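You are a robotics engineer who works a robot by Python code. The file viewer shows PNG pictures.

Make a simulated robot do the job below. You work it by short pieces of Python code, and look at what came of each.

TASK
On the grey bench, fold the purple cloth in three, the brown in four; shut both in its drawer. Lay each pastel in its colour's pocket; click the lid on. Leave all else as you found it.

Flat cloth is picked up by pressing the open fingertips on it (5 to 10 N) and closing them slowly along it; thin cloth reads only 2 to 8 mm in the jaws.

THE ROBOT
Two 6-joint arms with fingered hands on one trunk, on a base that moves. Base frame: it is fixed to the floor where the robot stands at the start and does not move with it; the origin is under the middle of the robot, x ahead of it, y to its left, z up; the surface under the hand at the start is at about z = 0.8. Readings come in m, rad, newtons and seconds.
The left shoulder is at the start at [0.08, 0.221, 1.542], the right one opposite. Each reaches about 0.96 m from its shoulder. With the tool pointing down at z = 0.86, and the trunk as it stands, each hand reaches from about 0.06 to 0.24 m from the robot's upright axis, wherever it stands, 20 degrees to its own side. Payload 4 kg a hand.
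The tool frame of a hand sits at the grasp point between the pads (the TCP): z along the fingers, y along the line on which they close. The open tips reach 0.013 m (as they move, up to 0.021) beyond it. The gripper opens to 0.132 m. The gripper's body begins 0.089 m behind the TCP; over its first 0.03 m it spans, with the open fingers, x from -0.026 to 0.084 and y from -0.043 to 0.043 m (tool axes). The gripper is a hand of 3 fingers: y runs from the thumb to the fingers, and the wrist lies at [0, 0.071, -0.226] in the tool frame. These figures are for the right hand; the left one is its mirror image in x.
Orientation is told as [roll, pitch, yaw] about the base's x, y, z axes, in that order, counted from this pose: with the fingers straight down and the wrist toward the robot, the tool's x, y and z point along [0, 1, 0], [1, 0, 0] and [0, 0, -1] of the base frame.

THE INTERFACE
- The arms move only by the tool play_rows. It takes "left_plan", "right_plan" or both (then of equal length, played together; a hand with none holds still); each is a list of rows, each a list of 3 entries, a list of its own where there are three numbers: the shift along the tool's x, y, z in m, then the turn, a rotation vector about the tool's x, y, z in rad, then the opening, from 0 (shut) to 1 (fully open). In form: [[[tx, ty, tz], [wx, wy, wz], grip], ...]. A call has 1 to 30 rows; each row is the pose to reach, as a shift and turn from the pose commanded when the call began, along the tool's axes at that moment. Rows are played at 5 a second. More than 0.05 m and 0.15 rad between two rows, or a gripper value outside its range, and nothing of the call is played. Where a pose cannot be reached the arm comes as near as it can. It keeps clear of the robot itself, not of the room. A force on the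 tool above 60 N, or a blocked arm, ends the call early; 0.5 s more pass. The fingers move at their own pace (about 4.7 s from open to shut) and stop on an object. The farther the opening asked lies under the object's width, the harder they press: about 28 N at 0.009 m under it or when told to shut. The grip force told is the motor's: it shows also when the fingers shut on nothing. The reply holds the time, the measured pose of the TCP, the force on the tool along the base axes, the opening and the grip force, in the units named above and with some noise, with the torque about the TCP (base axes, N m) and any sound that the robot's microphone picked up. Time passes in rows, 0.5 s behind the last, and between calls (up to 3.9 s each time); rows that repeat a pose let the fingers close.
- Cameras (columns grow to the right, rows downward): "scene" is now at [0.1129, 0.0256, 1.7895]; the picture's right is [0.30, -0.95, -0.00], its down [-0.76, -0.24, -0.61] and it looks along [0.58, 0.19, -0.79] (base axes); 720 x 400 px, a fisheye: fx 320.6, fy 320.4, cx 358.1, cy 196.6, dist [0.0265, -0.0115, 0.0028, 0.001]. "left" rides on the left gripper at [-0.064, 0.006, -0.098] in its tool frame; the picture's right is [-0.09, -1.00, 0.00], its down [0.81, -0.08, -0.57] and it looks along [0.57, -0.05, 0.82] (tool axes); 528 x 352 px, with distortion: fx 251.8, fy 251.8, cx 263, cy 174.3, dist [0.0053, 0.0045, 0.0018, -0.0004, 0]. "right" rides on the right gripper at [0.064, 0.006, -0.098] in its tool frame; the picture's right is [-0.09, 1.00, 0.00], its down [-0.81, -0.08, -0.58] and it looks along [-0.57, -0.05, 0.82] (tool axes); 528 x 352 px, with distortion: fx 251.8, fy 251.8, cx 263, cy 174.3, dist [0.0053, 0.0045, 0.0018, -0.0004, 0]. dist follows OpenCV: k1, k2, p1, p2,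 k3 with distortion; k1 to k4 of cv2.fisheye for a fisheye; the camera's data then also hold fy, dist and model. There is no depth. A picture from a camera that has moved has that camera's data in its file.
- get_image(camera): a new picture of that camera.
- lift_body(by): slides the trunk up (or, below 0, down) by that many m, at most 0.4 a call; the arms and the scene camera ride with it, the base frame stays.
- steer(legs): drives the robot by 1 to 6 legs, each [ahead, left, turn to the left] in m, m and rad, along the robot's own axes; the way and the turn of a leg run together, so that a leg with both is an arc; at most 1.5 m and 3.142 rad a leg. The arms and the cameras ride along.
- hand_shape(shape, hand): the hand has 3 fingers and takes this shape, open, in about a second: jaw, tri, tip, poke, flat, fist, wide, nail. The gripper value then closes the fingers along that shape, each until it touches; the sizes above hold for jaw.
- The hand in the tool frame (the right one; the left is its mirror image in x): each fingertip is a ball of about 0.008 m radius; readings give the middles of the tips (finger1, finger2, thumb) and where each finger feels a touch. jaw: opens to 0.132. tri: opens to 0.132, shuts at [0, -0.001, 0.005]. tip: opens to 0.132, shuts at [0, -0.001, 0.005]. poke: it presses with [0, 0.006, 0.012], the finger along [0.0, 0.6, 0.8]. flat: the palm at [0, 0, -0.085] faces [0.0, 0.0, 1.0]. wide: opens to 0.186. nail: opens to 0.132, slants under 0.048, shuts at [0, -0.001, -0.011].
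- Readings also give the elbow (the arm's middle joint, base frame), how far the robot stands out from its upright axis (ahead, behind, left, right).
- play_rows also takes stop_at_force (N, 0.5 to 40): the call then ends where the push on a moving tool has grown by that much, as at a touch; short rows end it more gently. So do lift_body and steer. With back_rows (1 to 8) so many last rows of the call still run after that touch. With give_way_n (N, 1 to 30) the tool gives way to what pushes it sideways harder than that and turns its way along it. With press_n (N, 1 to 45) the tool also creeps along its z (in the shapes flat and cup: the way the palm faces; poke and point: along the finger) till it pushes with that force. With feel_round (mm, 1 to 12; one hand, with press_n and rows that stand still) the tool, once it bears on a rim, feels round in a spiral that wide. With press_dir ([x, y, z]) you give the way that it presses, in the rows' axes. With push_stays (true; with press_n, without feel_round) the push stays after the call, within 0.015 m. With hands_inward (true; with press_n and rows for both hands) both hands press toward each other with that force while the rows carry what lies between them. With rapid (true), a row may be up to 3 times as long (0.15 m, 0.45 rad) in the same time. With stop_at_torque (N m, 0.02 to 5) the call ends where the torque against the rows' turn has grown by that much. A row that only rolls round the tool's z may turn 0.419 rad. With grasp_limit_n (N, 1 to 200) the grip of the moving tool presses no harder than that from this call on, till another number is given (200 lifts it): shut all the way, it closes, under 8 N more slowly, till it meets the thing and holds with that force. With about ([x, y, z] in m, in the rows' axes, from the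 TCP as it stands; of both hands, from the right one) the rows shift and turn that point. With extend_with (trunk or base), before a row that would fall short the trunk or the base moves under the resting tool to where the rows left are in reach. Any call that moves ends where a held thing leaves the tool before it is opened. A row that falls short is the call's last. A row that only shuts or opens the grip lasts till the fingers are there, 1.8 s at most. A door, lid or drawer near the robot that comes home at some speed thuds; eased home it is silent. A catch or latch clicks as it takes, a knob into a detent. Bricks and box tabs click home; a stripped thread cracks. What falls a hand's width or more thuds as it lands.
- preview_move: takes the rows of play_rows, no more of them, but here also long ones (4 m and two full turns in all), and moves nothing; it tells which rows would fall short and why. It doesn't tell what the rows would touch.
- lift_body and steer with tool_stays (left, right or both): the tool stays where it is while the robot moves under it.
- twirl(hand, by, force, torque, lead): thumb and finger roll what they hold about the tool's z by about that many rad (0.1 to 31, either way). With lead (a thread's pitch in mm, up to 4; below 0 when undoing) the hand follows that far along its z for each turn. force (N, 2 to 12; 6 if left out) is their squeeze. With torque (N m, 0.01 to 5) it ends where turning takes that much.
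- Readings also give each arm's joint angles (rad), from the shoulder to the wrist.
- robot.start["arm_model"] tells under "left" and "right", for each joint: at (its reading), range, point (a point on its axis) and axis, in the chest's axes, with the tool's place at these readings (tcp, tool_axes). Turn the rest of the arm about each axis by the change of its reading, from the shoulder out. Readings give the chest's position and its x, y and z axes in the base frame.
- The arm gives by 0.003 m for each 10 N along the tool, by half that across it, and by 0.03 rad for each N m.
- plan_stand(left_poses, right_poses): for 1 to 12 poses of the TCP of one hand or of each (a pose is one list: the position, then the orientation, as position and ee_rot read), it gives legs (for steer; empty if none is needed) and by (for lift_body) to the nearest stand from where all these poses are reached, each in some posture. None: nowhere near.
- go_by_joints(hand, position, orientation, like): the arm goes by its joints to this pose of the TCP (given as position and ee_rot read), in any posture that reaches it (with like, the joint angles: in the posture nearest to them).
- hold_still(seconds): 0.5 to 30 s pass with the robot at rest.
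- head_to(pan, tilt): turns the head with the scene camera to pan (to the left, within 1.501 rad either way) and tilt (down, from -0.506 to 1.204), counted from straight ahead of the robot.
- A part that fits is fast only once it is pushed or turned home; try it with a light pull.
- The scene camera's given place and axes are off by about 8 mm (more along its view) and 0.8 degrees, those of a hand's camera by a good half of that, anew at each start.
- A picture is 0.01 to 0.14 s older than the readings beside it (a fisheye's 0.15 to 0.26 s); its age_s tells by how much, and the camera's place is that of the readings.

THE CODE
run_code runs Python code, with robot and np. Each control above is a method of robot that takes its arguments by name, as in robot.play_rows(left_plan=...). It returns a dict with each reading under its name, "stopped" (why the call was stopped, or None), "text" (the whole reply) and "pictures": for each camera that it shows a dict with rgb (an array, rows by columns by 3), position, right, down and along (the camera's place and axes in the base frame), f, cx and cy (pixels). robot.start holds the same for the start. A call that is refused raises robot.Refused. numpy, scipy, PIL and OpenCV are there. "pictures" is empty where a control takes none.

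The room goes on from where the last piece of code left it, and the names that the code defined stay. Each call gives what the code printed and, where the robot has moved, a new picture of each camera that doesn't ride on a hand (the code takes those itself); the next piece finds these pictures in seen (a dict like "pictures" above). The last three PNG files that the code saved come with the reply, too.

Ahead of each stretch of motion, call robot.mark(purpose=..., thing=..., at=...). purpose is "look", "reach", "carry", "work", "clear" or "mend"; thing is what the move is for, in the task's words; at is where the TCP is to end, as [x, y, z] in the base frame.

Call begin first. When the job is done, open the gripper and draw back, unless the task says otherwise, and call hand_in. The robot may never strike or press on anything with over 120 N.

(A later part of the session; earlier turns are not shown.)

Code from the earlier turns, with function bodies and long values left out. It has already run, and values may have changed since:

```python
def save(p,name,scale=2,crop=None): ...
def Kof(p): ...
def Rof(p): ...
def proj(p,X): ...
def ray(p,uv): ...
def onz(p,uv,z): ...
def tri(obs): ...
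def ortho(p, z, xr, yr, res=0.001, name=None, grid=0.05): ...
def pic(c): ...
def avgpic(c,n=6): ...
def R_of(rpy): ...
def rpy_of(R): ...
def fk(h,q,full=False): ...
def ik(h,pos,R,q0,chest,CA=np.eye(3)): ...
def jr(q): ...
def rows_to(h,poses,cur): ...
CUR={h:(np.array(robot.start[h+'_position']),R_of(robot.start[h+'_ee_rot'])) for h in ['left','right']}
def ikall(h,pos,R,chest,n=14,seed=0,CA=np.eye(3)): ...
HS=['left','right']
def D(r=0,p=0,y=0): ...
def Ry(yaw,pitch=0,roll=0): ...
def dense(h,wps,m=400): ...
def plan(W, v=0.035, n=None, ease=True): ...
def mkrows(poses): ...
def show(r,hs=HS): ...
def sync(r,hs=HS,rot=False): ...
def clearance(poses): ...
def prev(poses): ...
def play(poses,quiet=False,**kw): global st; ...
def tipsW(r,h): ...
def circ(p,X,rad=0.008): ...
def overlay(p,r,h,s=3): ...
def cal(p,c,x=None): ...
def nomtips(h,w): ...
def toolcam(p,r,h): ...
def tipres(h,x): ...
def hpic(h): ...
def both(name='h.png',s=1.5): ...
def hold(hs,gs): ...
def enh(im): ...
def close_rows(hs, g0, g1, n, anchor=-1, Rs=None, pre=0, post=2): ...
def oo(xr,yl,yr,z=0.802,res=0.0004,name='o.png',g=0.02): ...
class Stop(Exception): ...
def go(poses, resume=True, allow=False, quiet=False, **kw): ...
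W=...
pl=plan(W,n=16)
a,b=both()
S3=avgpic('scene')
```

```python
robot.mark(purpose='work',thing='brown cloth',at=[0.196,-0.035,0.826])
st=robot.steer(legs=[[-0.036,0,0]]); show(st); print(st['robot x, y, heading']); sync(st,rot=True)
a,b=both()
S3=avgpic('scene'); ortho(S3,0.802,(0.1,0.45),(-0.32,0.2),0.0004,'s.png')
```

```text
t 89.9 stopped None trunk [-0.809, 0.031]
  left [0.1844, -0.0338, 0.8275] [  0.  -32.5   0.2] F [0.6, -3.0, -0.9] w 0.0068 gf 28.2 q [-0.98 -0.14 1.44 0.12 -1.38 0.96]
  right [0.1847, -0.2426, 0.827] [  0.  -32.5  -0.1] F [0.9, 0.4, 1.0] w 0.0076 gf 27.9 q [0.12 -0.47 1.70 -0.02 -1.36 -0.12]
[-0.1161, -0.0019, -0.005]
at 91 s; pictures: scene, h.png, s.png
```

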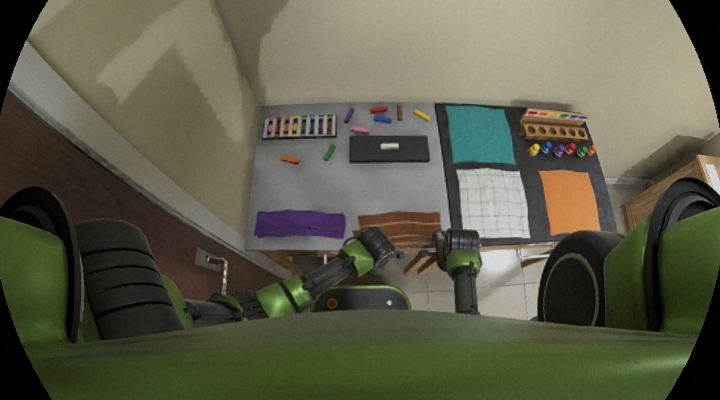

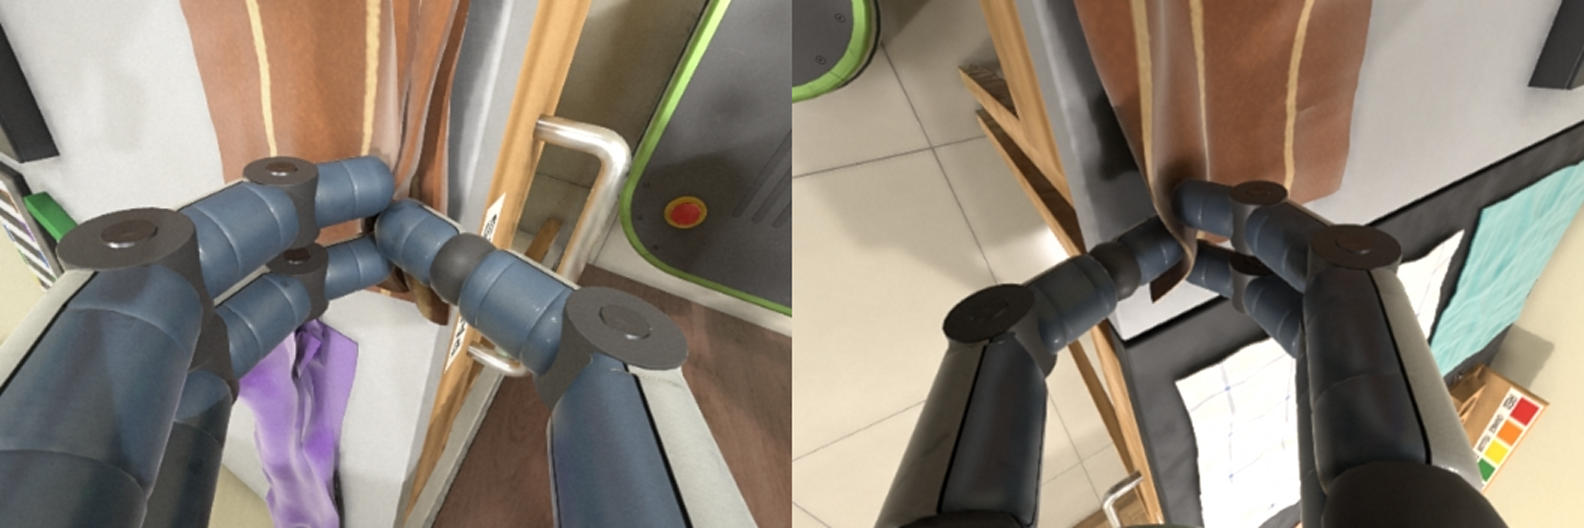

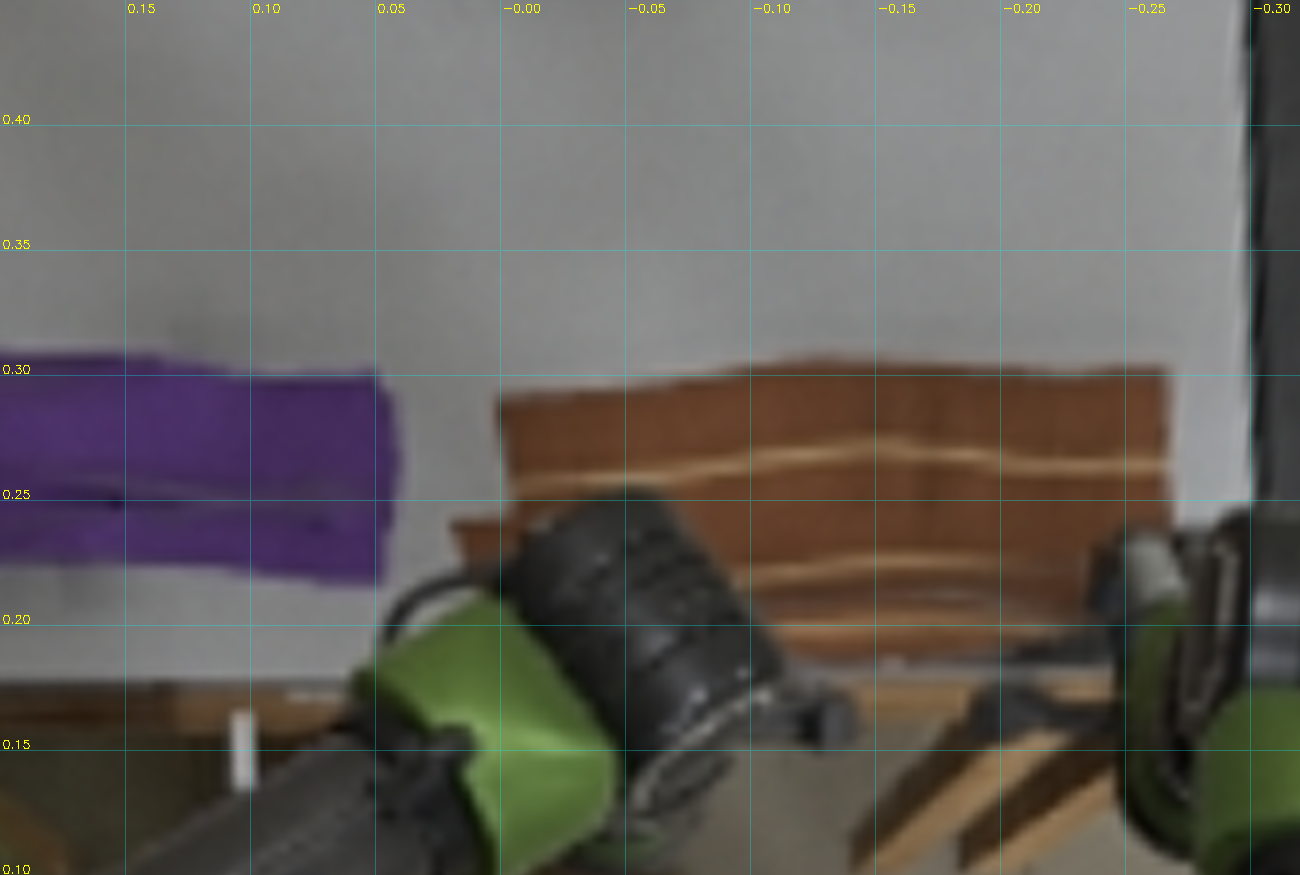

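```python
robot.mark(purpose='mend',thing='brown cloth',at=[0.2,-0.035,0.95])
W={h:[([0.205,y,0.89],Ry(0,-29),0),([0.205,y,0.952],Ry(0,-27),0)] for h,y in [('left',-0.035),('right',-0.2425)]}
pl=plan(W,n=9)
if prev(pl):
    r=go(pl,resume=False,allow=True)
    a,b=both()
    S3=avgpic('scene'); ortho(S3,0.802,(0.1,0.45),(-0.32,0.2),0.0004,'s.png')
```

```text
clear left maxy 0.295 maxx 0.221 ikerr 0.0000 |j5| 1.84 |j6| 0.94 [-0.86 -0.12 1.81 0.19 -1.84 0.90]
 clear right maxy -0.141 maxx 0.221 ikerr 0.0000 |j5| 1.86 |j6| 0.11 [0.09 -0.44 2.06 -0.02 -1.86 -0.10]
9 rows: every row is in reach
t 93.4 stopped None trunk [-0.809, 0.031]
  left [0.2144, -0.0351, 0.9493] [ -0.2 -26.3   0. ] F [0.2, -1.4, -2.1] w 0.0068 gf 28.0 q [-0.87 -0.13 1.82 0.19 -1.84 0.91]
  right [0.2145, -0.2427, 0.9486] [  0.3 -26.3  -0.2] F [1.5, -1.0, -0.8] w 0.0072 gf 28.2 q [0.10 -0.45 2.07 -0.02 -1.86 -0.11]
  > left joints allow a turn about the tool's z of: [0.349, -1.92]
  > right joints allow a turn about the tool's z of: [0.524, -2.793]
at 94 s; pictures: scene, h.png, s.png
```

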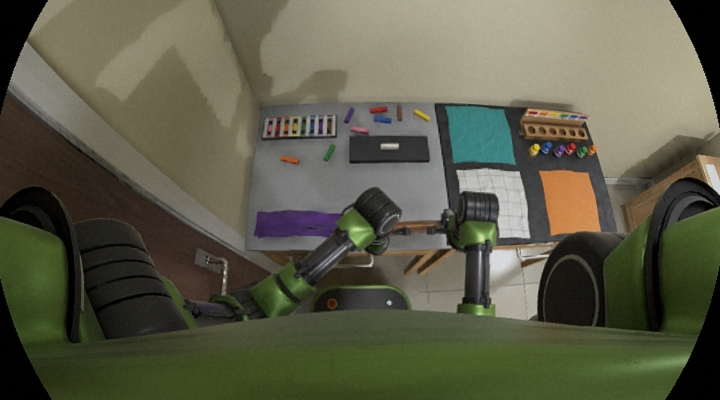

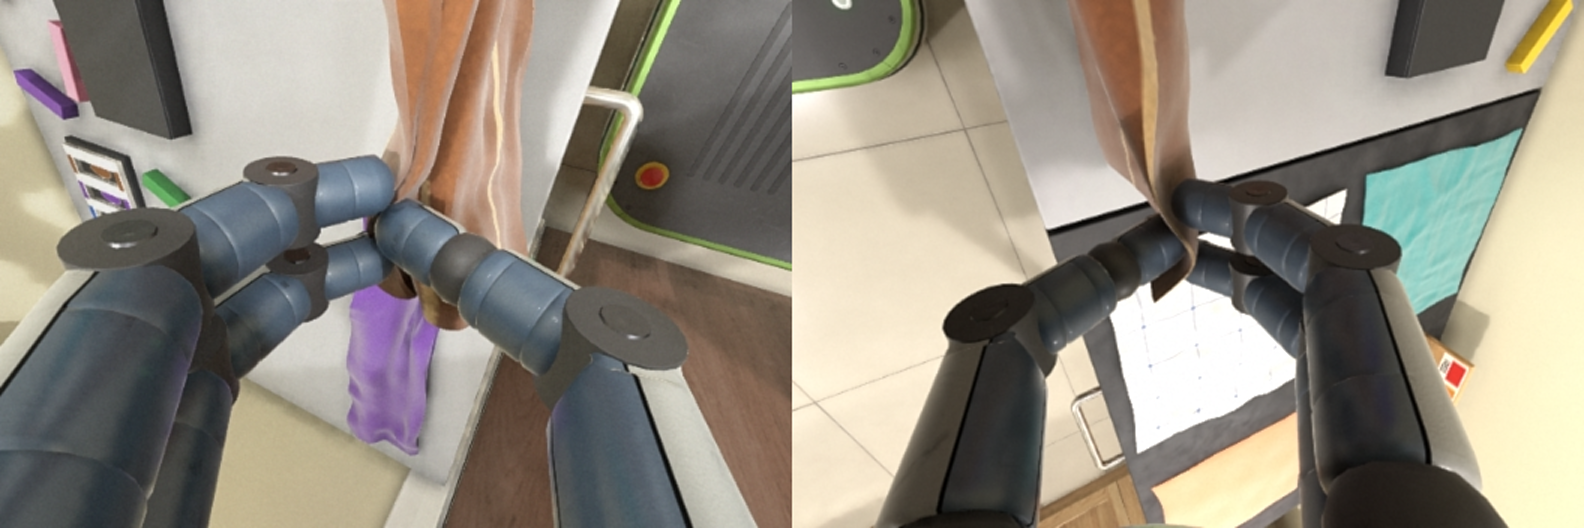

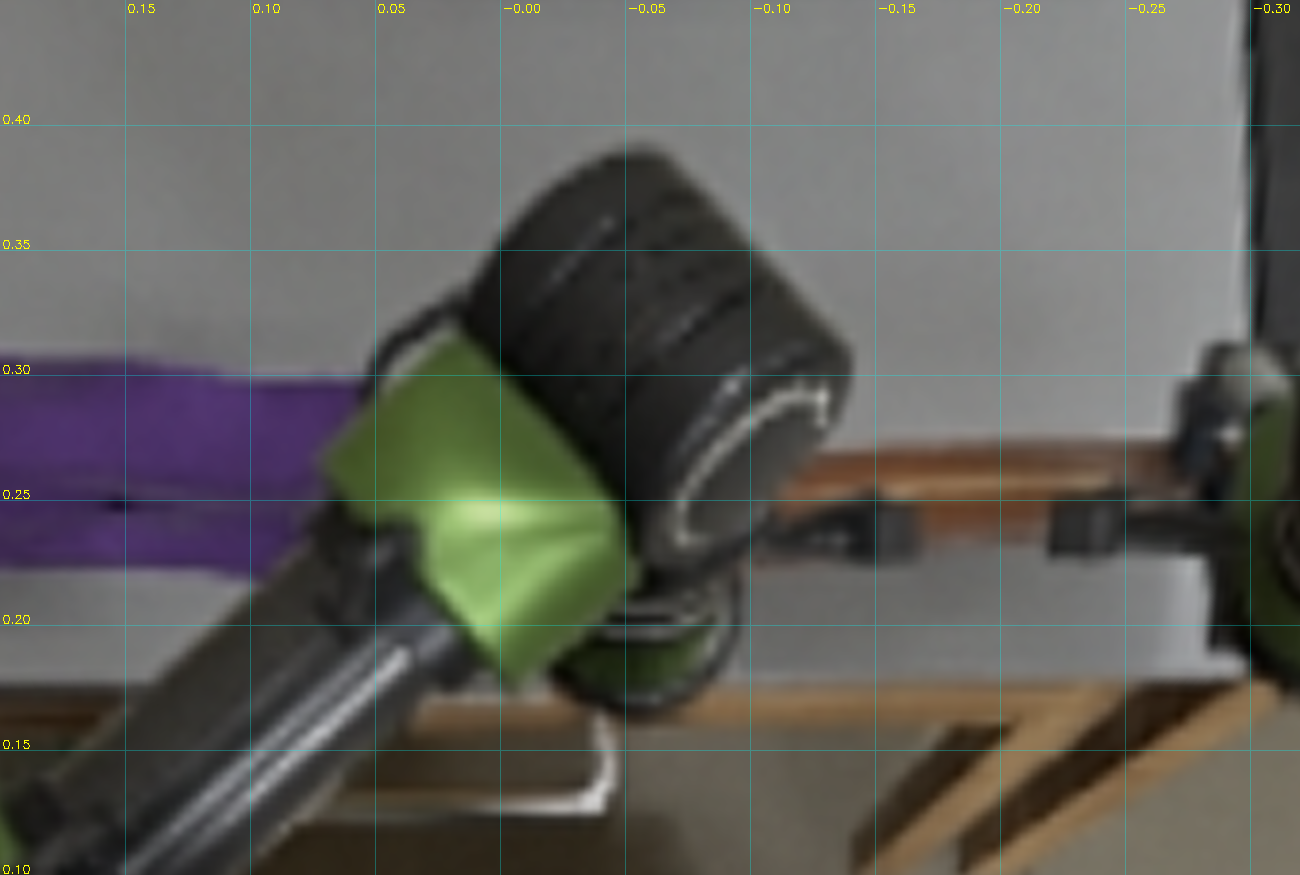

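```python
sync(st,rot=True)
robot.mark(purpose='work',thing='brown cloth',at=[0.355,-0.035,0.82])
W={h:[([0.245,y,0.927],Ry(0,-22),0),([0.297,y,0.885],Ry(0,-15),0),([0.355,y,0.82],Ry(0,-7),0)] for h,y in [('left',-0.035),('right',-0.2425)]}
pl=plan(W,n=16)
if prev(pl):
    r=go(pl,resume=False,allow=True)
    a,b=both()
    S3=avgpic('scene'); ortho(S3,0.802,(0.1,0.45),(-0.32,0.2),0.0004,'s.png')
```

```text
clear left maxy 0.290 maxx 0.453 ikerr 0.0000 |j5| 1.85 |j6| 0.89 [-0.53 0.56 0.47 0.28 -1.55 0.45]
 clear right maxy -0.145 maxx 0.453 ikerr 0.0000 |j5| 1.95 |j6| 0.10 [0.05 0.25 0.98 -0.03 -1.81 -0.05]
16 rows: every row is in reach
t 97.7 stopped None trunk [-0.809, 0.031]
  left [0.3553, -0.0351, 0.8194] [ 0.2 -7.2  0. ] F [-0.2, -2.6, 0.8] w 0.0068 gf 28.1 q [-0.53 0.52 0.55 0.28 -1.58 0.47]
  right [0.3561, -0.2431, 0.8208] [-0.2 -7.4  0.1] F [0.2, 0.6, 1.9] w 0.0072 gf 28.0 q [0.05 0.22 1.03 -0.03 -1.81 -0.04]
  > left joints allow a turn about the tool's z of: [1.222, -2.269]
  > right joints allow a turn about the tool's z of: [2.967, -2.793]
at 98 s; pictures: scene, h.png, s.png
```

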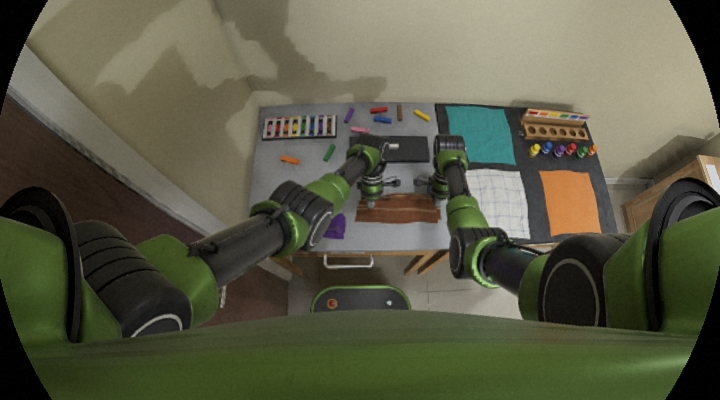

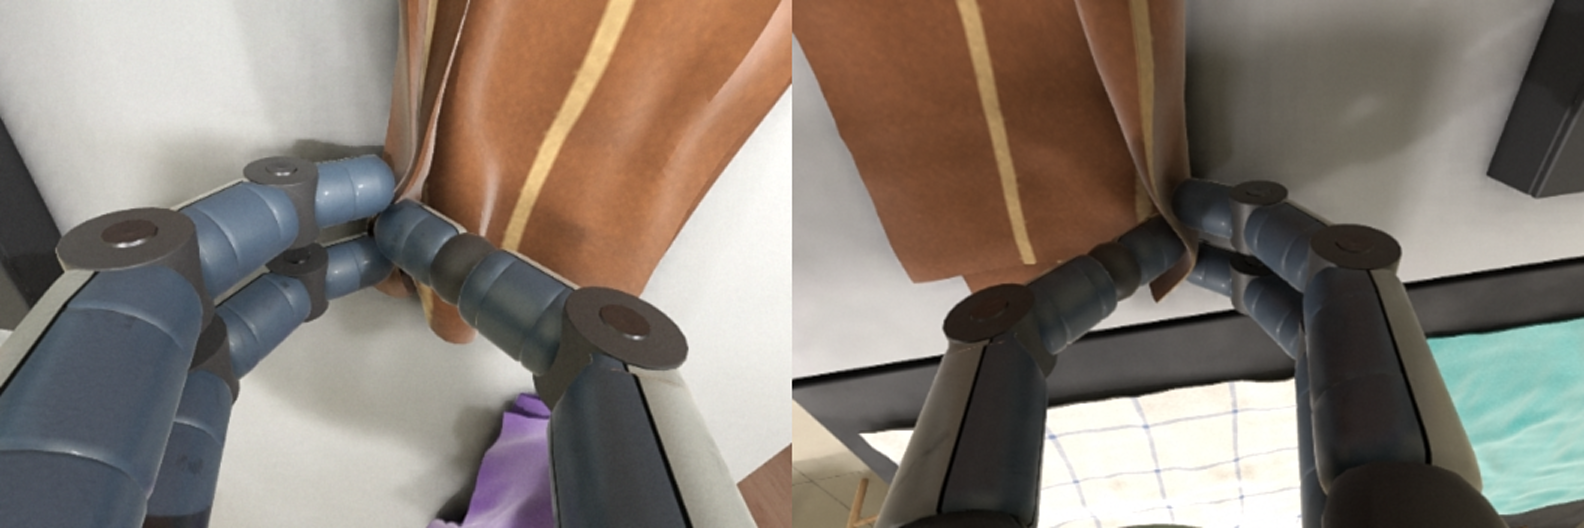

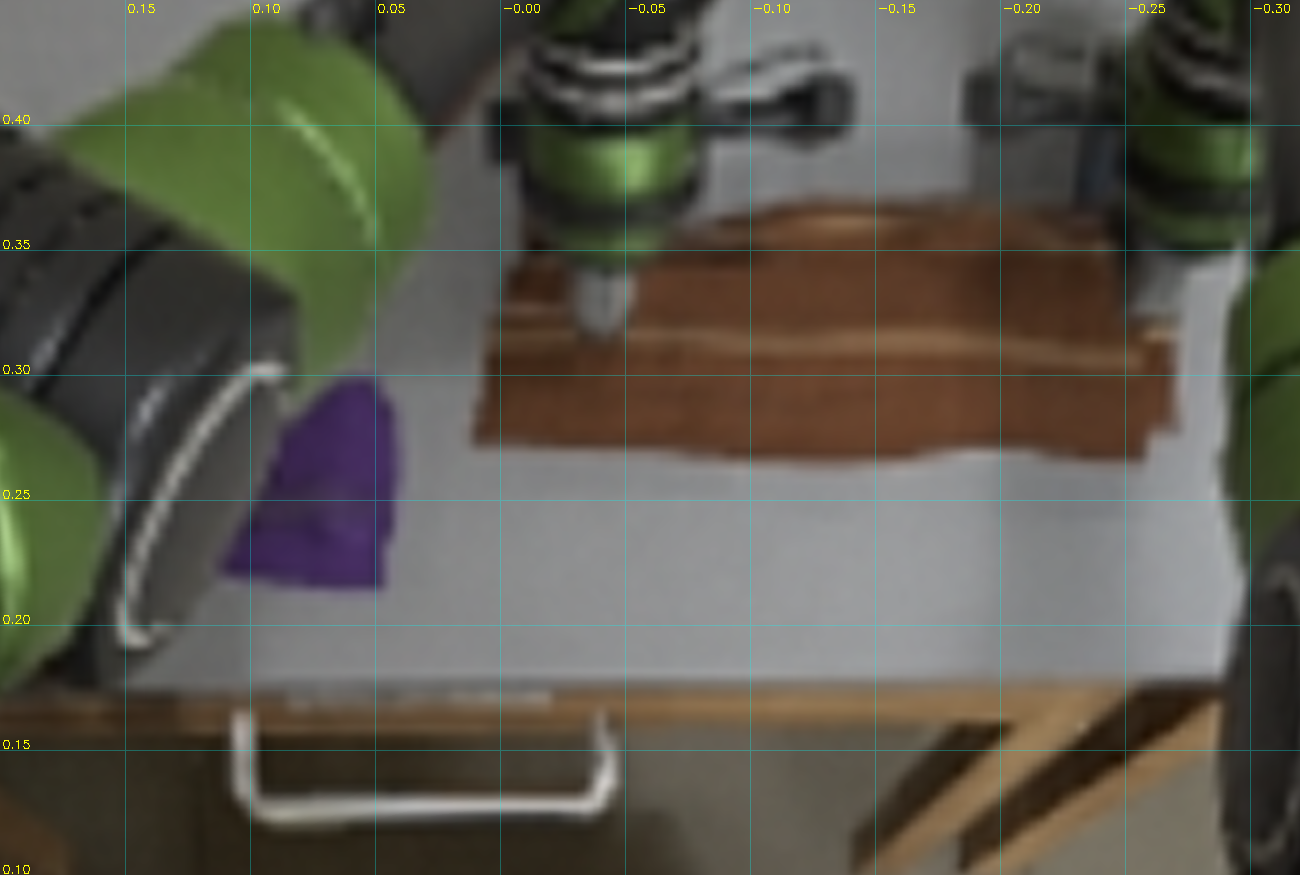

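```python
robot.mark(purpose='work',thing='brown cloth',at=[0.385,-0.035,0.82])
W={h:[([0.385,y,0.82],Ry(0,-14),0)] for h,y in [('left',-0.035),('right',-0.2425)]}
pl=plan(W,n=6)
if prev(pl):
    r=go(pl,resume=False,allow=True)
    a,b=both()
    S3=avgpic('scene'); ortho(S3,0.802,(0.1,0.45),(-0.32,0.2),0.0004,'s.png')
```

```text
clear left maxy 0.172 maxx 0.454 ikerr 0.0000 |j5| 1.55 |j6| 0.46 [-0.53 0.53 0.54 0.22 -1.47 0.46]
 clear right maxy -0.152 maxx 0.454 ikerr 0.0000 |j5| 1.80 |j6| 0.05 [0.05 0.24 1.01 -0.02 -1.70 -0.04]
6 rows: every row is in reach
t 99.4 stopped None trunk [-0.809, 0.031]
  left [0.386, -0.0354, 0.8192] [  0.2 -14.1   0. ] F [-0.8, -1.4, 0.7] w 0.0068 gf 28.1 q [-0.53 0.52 0.56 0.22 -1.48 0.47]
  right [0.3853, -0.2429, 0.8197] [ -0.4 -13.8   0.1] F [0.1, 0.8, 0.6] w 0.0072 gf 28.8 q [0.04 0.23 1.02 -0.03 -1.71 -0.04]
  > left joints allow a turn about the tool's z of: [1.396, -2.269]
  > right joints allow a turn about the tool's z of: [2.967, -2.793]
at 99 s; pictures: scene, h.png, s.png
```

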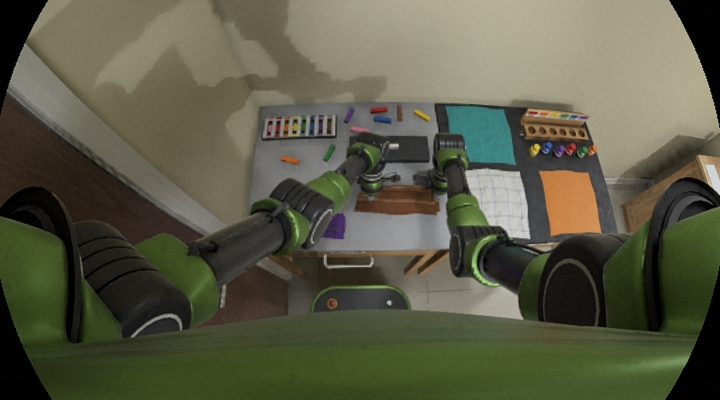

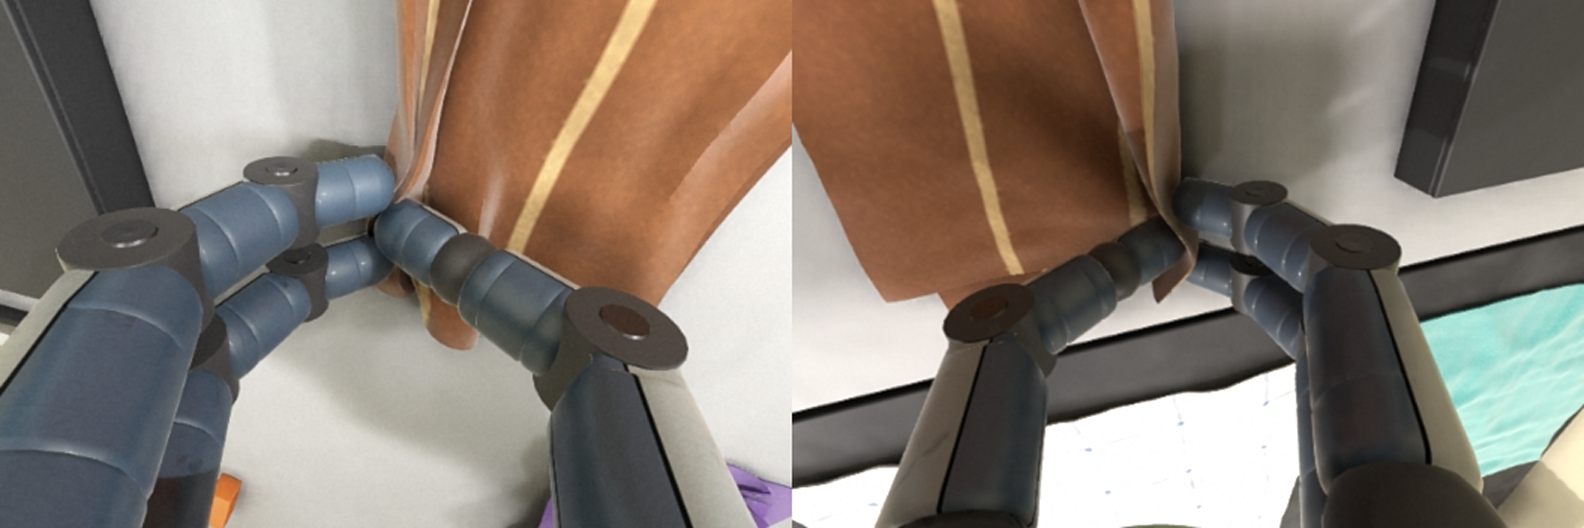

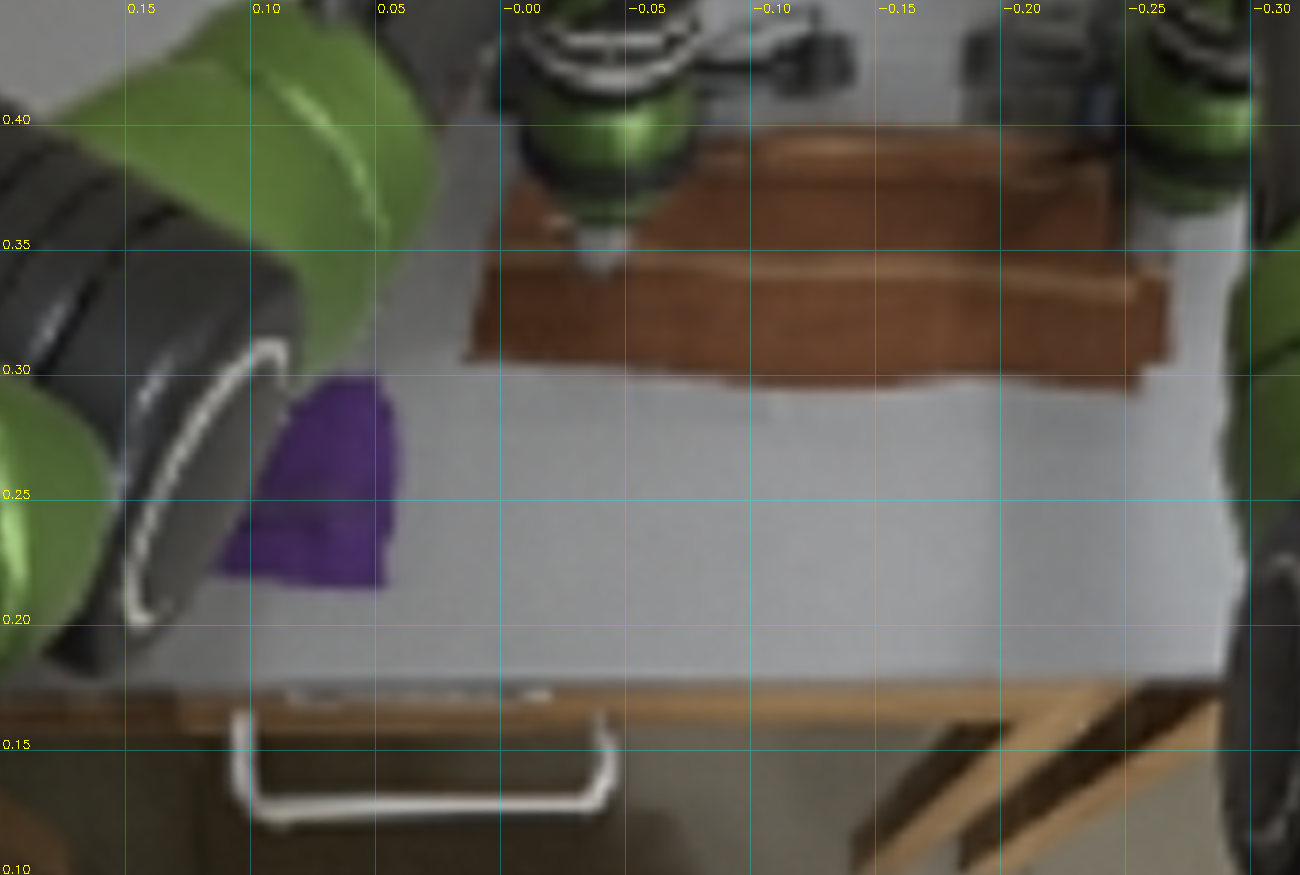

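```python
robot.mark(purpose='clear',thing='brown cloth',at=[0.41,-0.035,0.875])
pl={}
for h in HS:
    p0,R=CUR[h]
    seq=[([0,0,0.001],0.08,-14),([0.002,0,0.002],0.12,-14),([0.004,0,0.003],0.16,-14),([0.007,0,0.004],0.20,-15),([0.011,0,0.005],0.24,-16),([0.016,0,0.006],0.28,-17),([0.024,0,0.008],0.3,-19),([0.033,0,0.012],0.3,-21),([0.04,0,0.02],0.3,-22),([0.042,0,0.035],0.32,-22),([0.036,0,0.055],0.34,-22)]
    pl[h]=[(p0+d,Ry(0,pt),g) for d,g,pt in seq]
if prev(pl): r=go(pl)
a,b=both()
S3=avgpic('scene'); ortho(S3,0.802,(0.1,0.5),(-0.32,0.2),0.0004,'s.png')
```

```text
clear left maxy 0.192 maxx 0.463 ikerr 0.0000 |j5| 1.61 |j6| 0.51 [-0.52 0.41 0.92 0.16 -1.61 0.51]
 clear right maxy -0.152 maxx 0.463 ikerr 0.0000 |j5| 1.75 |j6| 0.05 [0.05 0.19 1.25 -0.02 -1.75 -0.05]
11 rows: every row is in reach
t 102.1 stopped None trunk [-0.809, 0.031]
  left [0.4207, -0.0347, 0.8746] [ -0.1 -22.1   0.2] F [0.4, -0.3, -1.5] w 0.0443 gf 0.1 q [-0.53 0.40 0.94 0.16 -1.61 0.52]
  right [0.4205, -0.2428, 0.8756] [ -0.2 -22.    0. ] F [0.3, -1.7, 0.4] w 0.0439 gf 0.0 q [0.04 0.18 1.26 -0.02 -1.75 -0.04]
  > left joints allow a turn about the tool's z of: [3.491, -2.269]
  > right joints allow a turn about the tool's z of: [2.967, -2.793]
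at 102 s; pictures: scene, h.png, s.png
```

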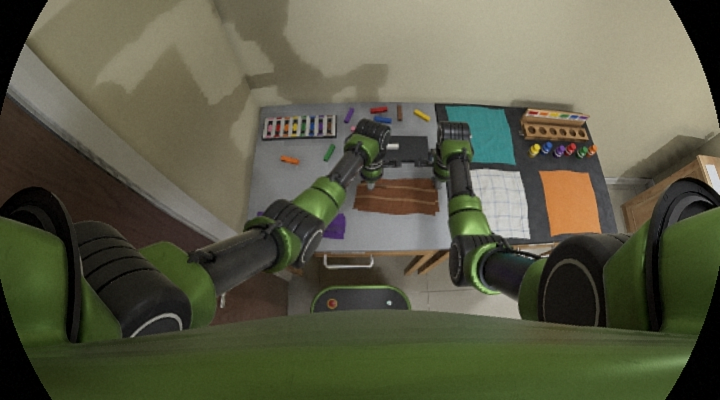

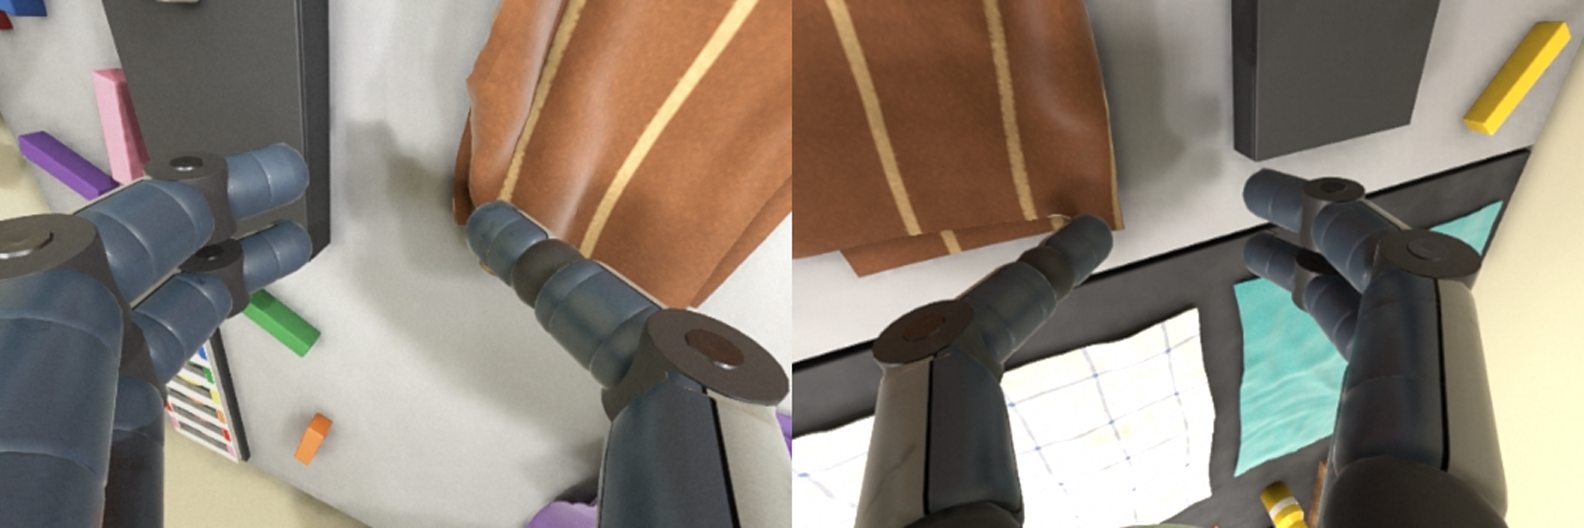

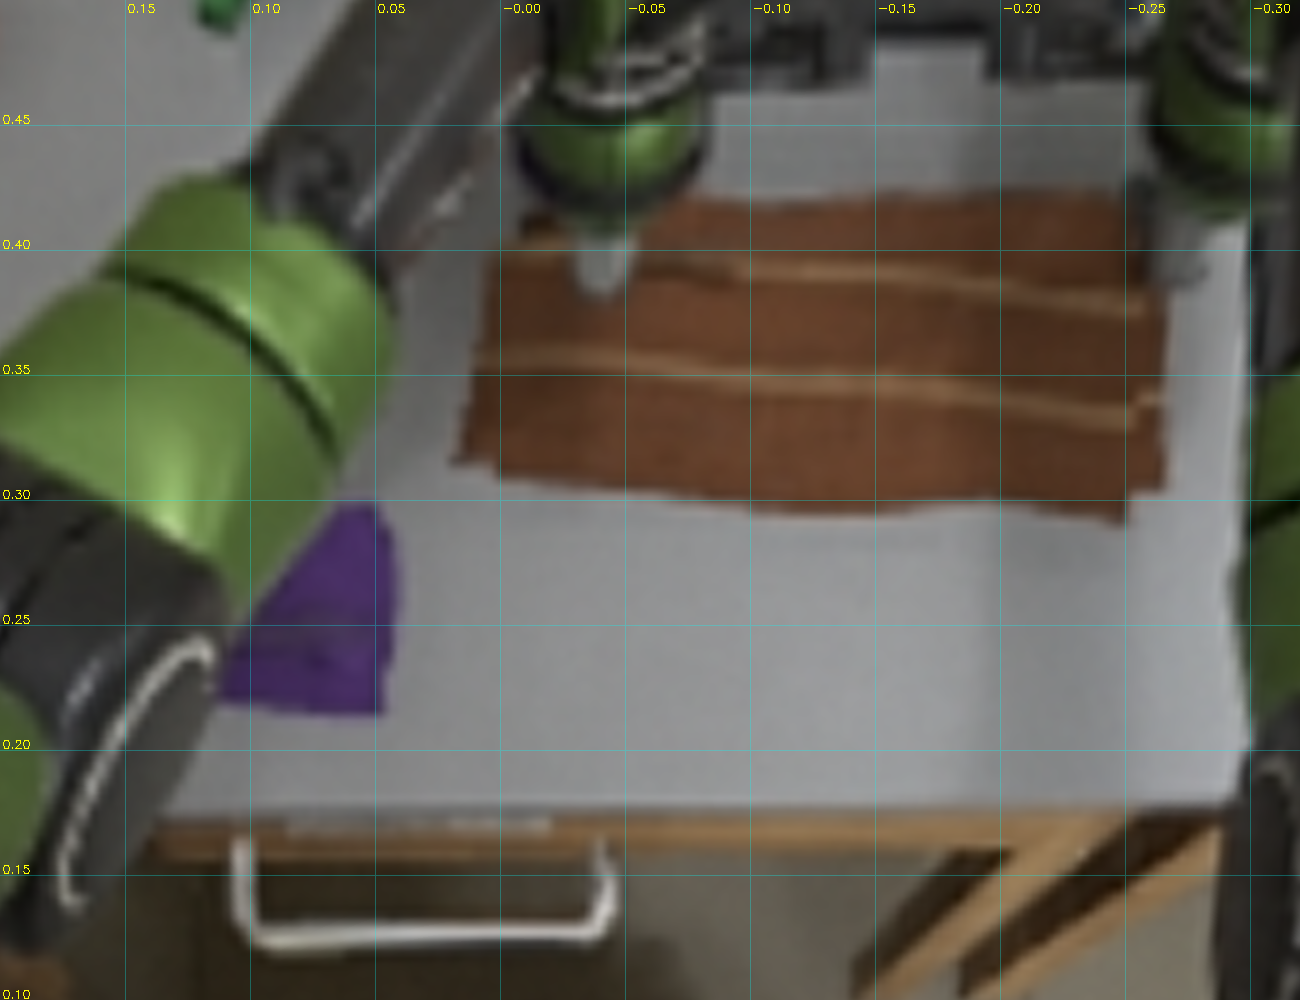

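```python
robot.mark(purpose='reach',thing='brown cloth',at=[0.361,-0.127,0.822])
pl=plan({'left':[([0.36,0.08,0.885],Ry(0,-24),0.35),([0.30,0.13,0.885],Ry(0,-25),0.35)],
         'right':[([0.38,-0.16,0.87],Ry(-65,-7),0.5),([0.361,-0.127,0.826],Ry(-92,0),0.5)]},v=0.035)
if prev(pl):
    r=go(pl)
    b=hpic('right'); save(b,'r.png',2); ortho(b,0.805,(0.26,0.45),(-0.28,0.03),0.0003,'o.png',0.02)
```

```text
clear left maxy 0.290 maxx 0.457 ikerr 0.0000 |j5| 1.76 |j6| 0.51 [-0.28 -0.15 1.65 0.08 -1.75 0.29]
 clear right maxy -0.115 maxx 0.459 ikerr 0.0000 |j5| 1.79 |j6| 1.45 [-0.06 0.12 1.15 0.73 -1.28 1.45]
20 rows: every row is in reach
t 107.4 stopped None trunk [-0.809, 0.031]
  left [0.3001, 0.1295, 0.8847] [  0.1 -25.1  -0.1] F [0.0, -0.5, -1.3] w 0.045 gf 0.0 q [-0.29 -0.16 1.66 0.07 -1.75 0.30]
  right [0.3614, -0.128, 0.8257] [  0.2  -0.2 -92. ] F [0.9, -0.6, -0.5] w 0.0644 gf 0.0 q [-0.06 0.11 1.17 0.73 -1.28 1.45]
  > left joints allow a turn about the tool's z of: [3.316, -2.443]
  > right joints allow a turn about the tool's z of: [1.222, -4.887]
at 107 s; pictures: scene, r.png, o.png
```

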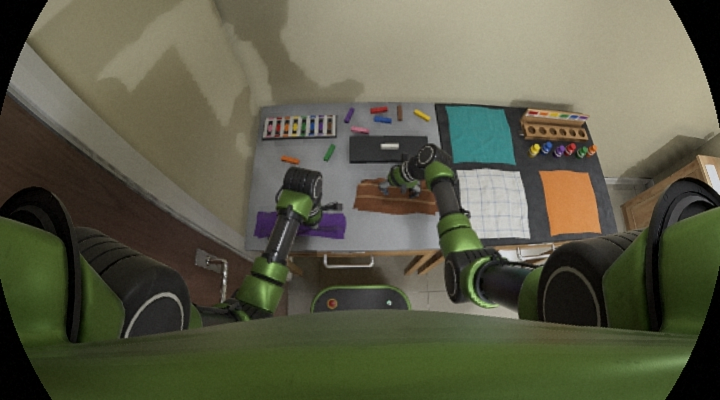

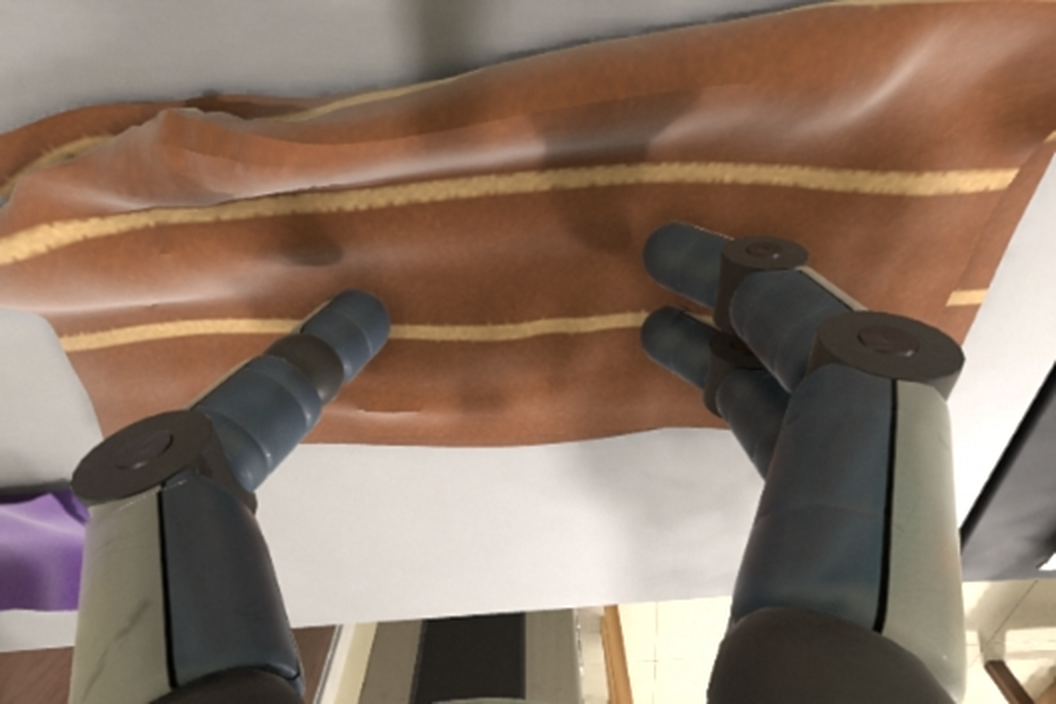

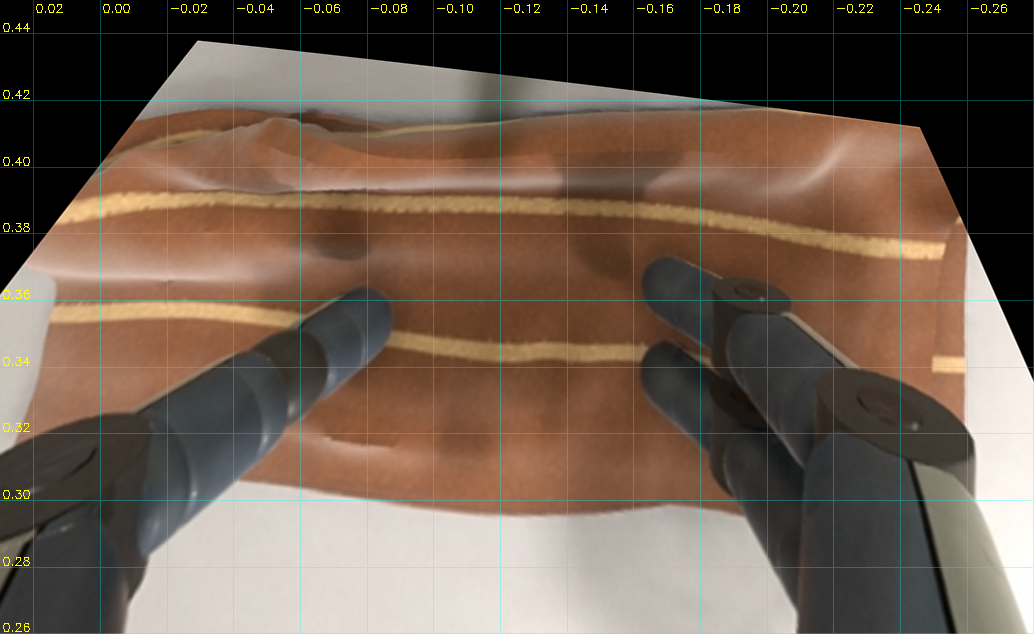

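```python
robot.mark(purpose='work',thing='brown cloth',at=[0.358,-0.11,0.815])
r=go(plan({'right':[([0.358,-0.1235,0.821],Ry(-92,0),0.5)]},n=2),quiet=True)
r=go(close_rows(['right'],0.5,0.22,11,-0.6,pre=4,post=0),press_n=8)
print(r['right_fingertips'],r['right_torque'])
b=hpic('right'); save(b,'r.png',2)
S3=avgpic('scene'); ortho(S3,0.802,(0.1,0.5),(-0.32,0.2),0.0004,'s.png')
```

```text
t 113.2 stopped None trunk [-0.809, 0.031]
  right [0.3588, -0.1133, 0.8124] [  0.3  -0.2 -92. ] F [0.9, -0.7, 1.4] w 0.0176 gf 5.1 q [-0.10 0.12 1.11 0.74 -1.23 1.44]
  > right joints allow a turn about the tool's z of: [1.047, -4.887]
[[0.0121, 0.0103, 0.0023], [-0.0122, 0.0097, 0.0024], [0.0001, -0.0085, -0.0004]] [0.09, 0.09, 0.02]
at 114 s; pictures: scene, r.png, s.png
```

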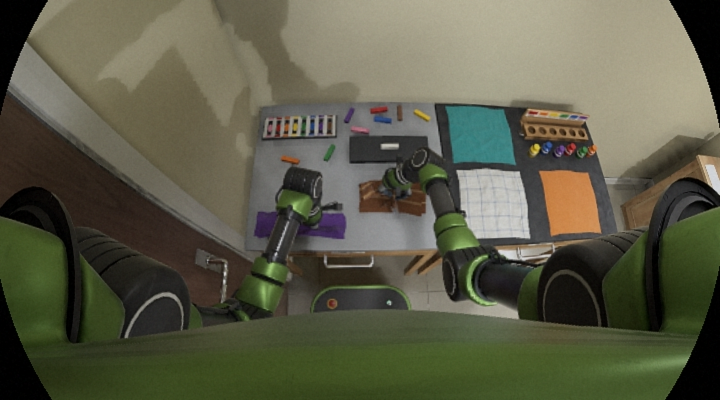

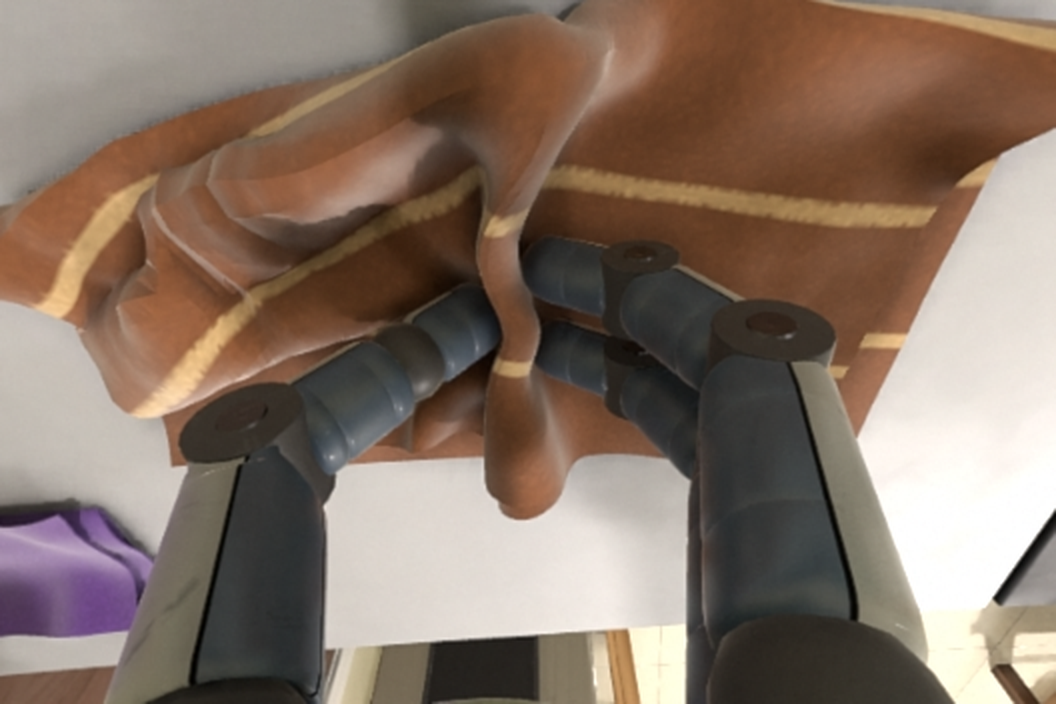

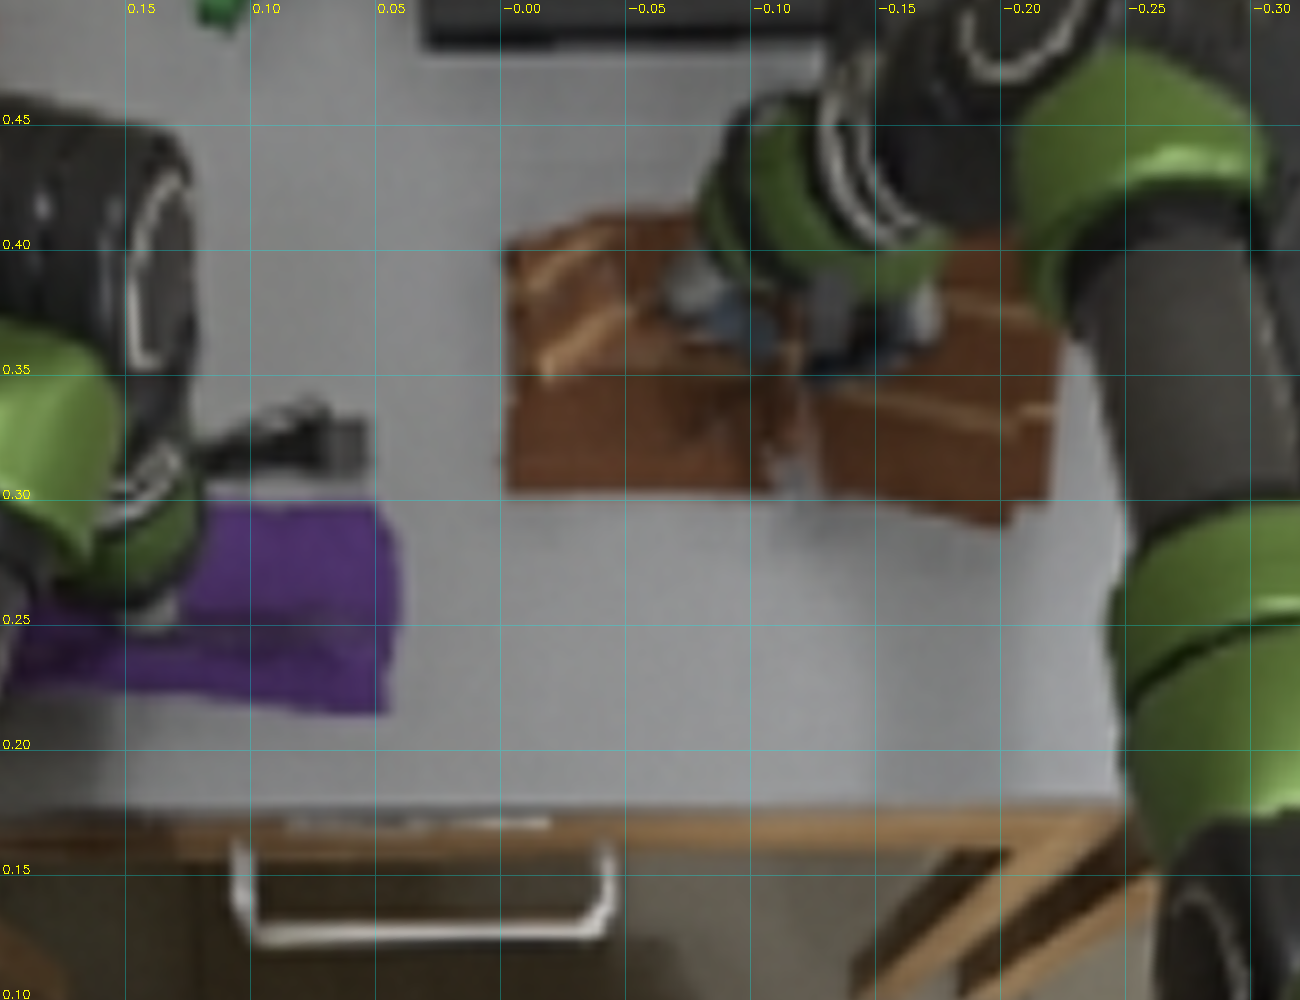

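```python
r=go(hold(['right'],[0.14,0.07,0,0,0]),press_n=6)
robot.mark(purpose='work',thing='brown cloth',at=[0.34,-0.12,0.955])
pl=plan({'right':[([0.356,-0.114,0.86],Ry(-92,0),0),([0.34,-0.12,0.955],Ry(-90,0),0)]},n=11)
if prev(pl): r=go(pl,resume=False,allow=True)
a,b=both()
S3=avgpic('scene'); save(S3,'s.png',6,(280,130,480,270))
```

```text
t 116.1 stopped None trunk [-0.809, 0.031]
  right [0.3591, -0.1134, 0.8119] [  0.2  -0.3 -92. ] F [-0.4, -1.4, 5.1] w 0.014 gf 28.4 q [-0.10 0.12 1.10 0.74 -1.22 1.44]
  > left_mean force: [0.04, -0.7, -1.19]
  > right_mean force: [0.23, -1.12, 4.91]
  > right joints allow a turn about the tool's z of: [1.222, -4.887]
 clear right maxy -0.102 maxx 0.449 ikerr 0.0000 |j5| 1.60 |j6| 1.70 [-0.08 -0.00 1.68 0.70 -1.60 1.70]
11 rows: every row is in reach
t 118.7 stopped None trunk [-0.809, 0.031]
  right [0.339, -0.119, 0.9531] [  0.   -0.2 -90.1] F [0.9, -0.5, -1.3] w 0.0137 gf 28.0 q [-0.09 -0.02 1.70 0.69 -1.60 1.71]
  > right joints allow a turn about the tool's z of: [1.222, -0.698]
at 120 s; pictures: scene, h.png, s.png
```

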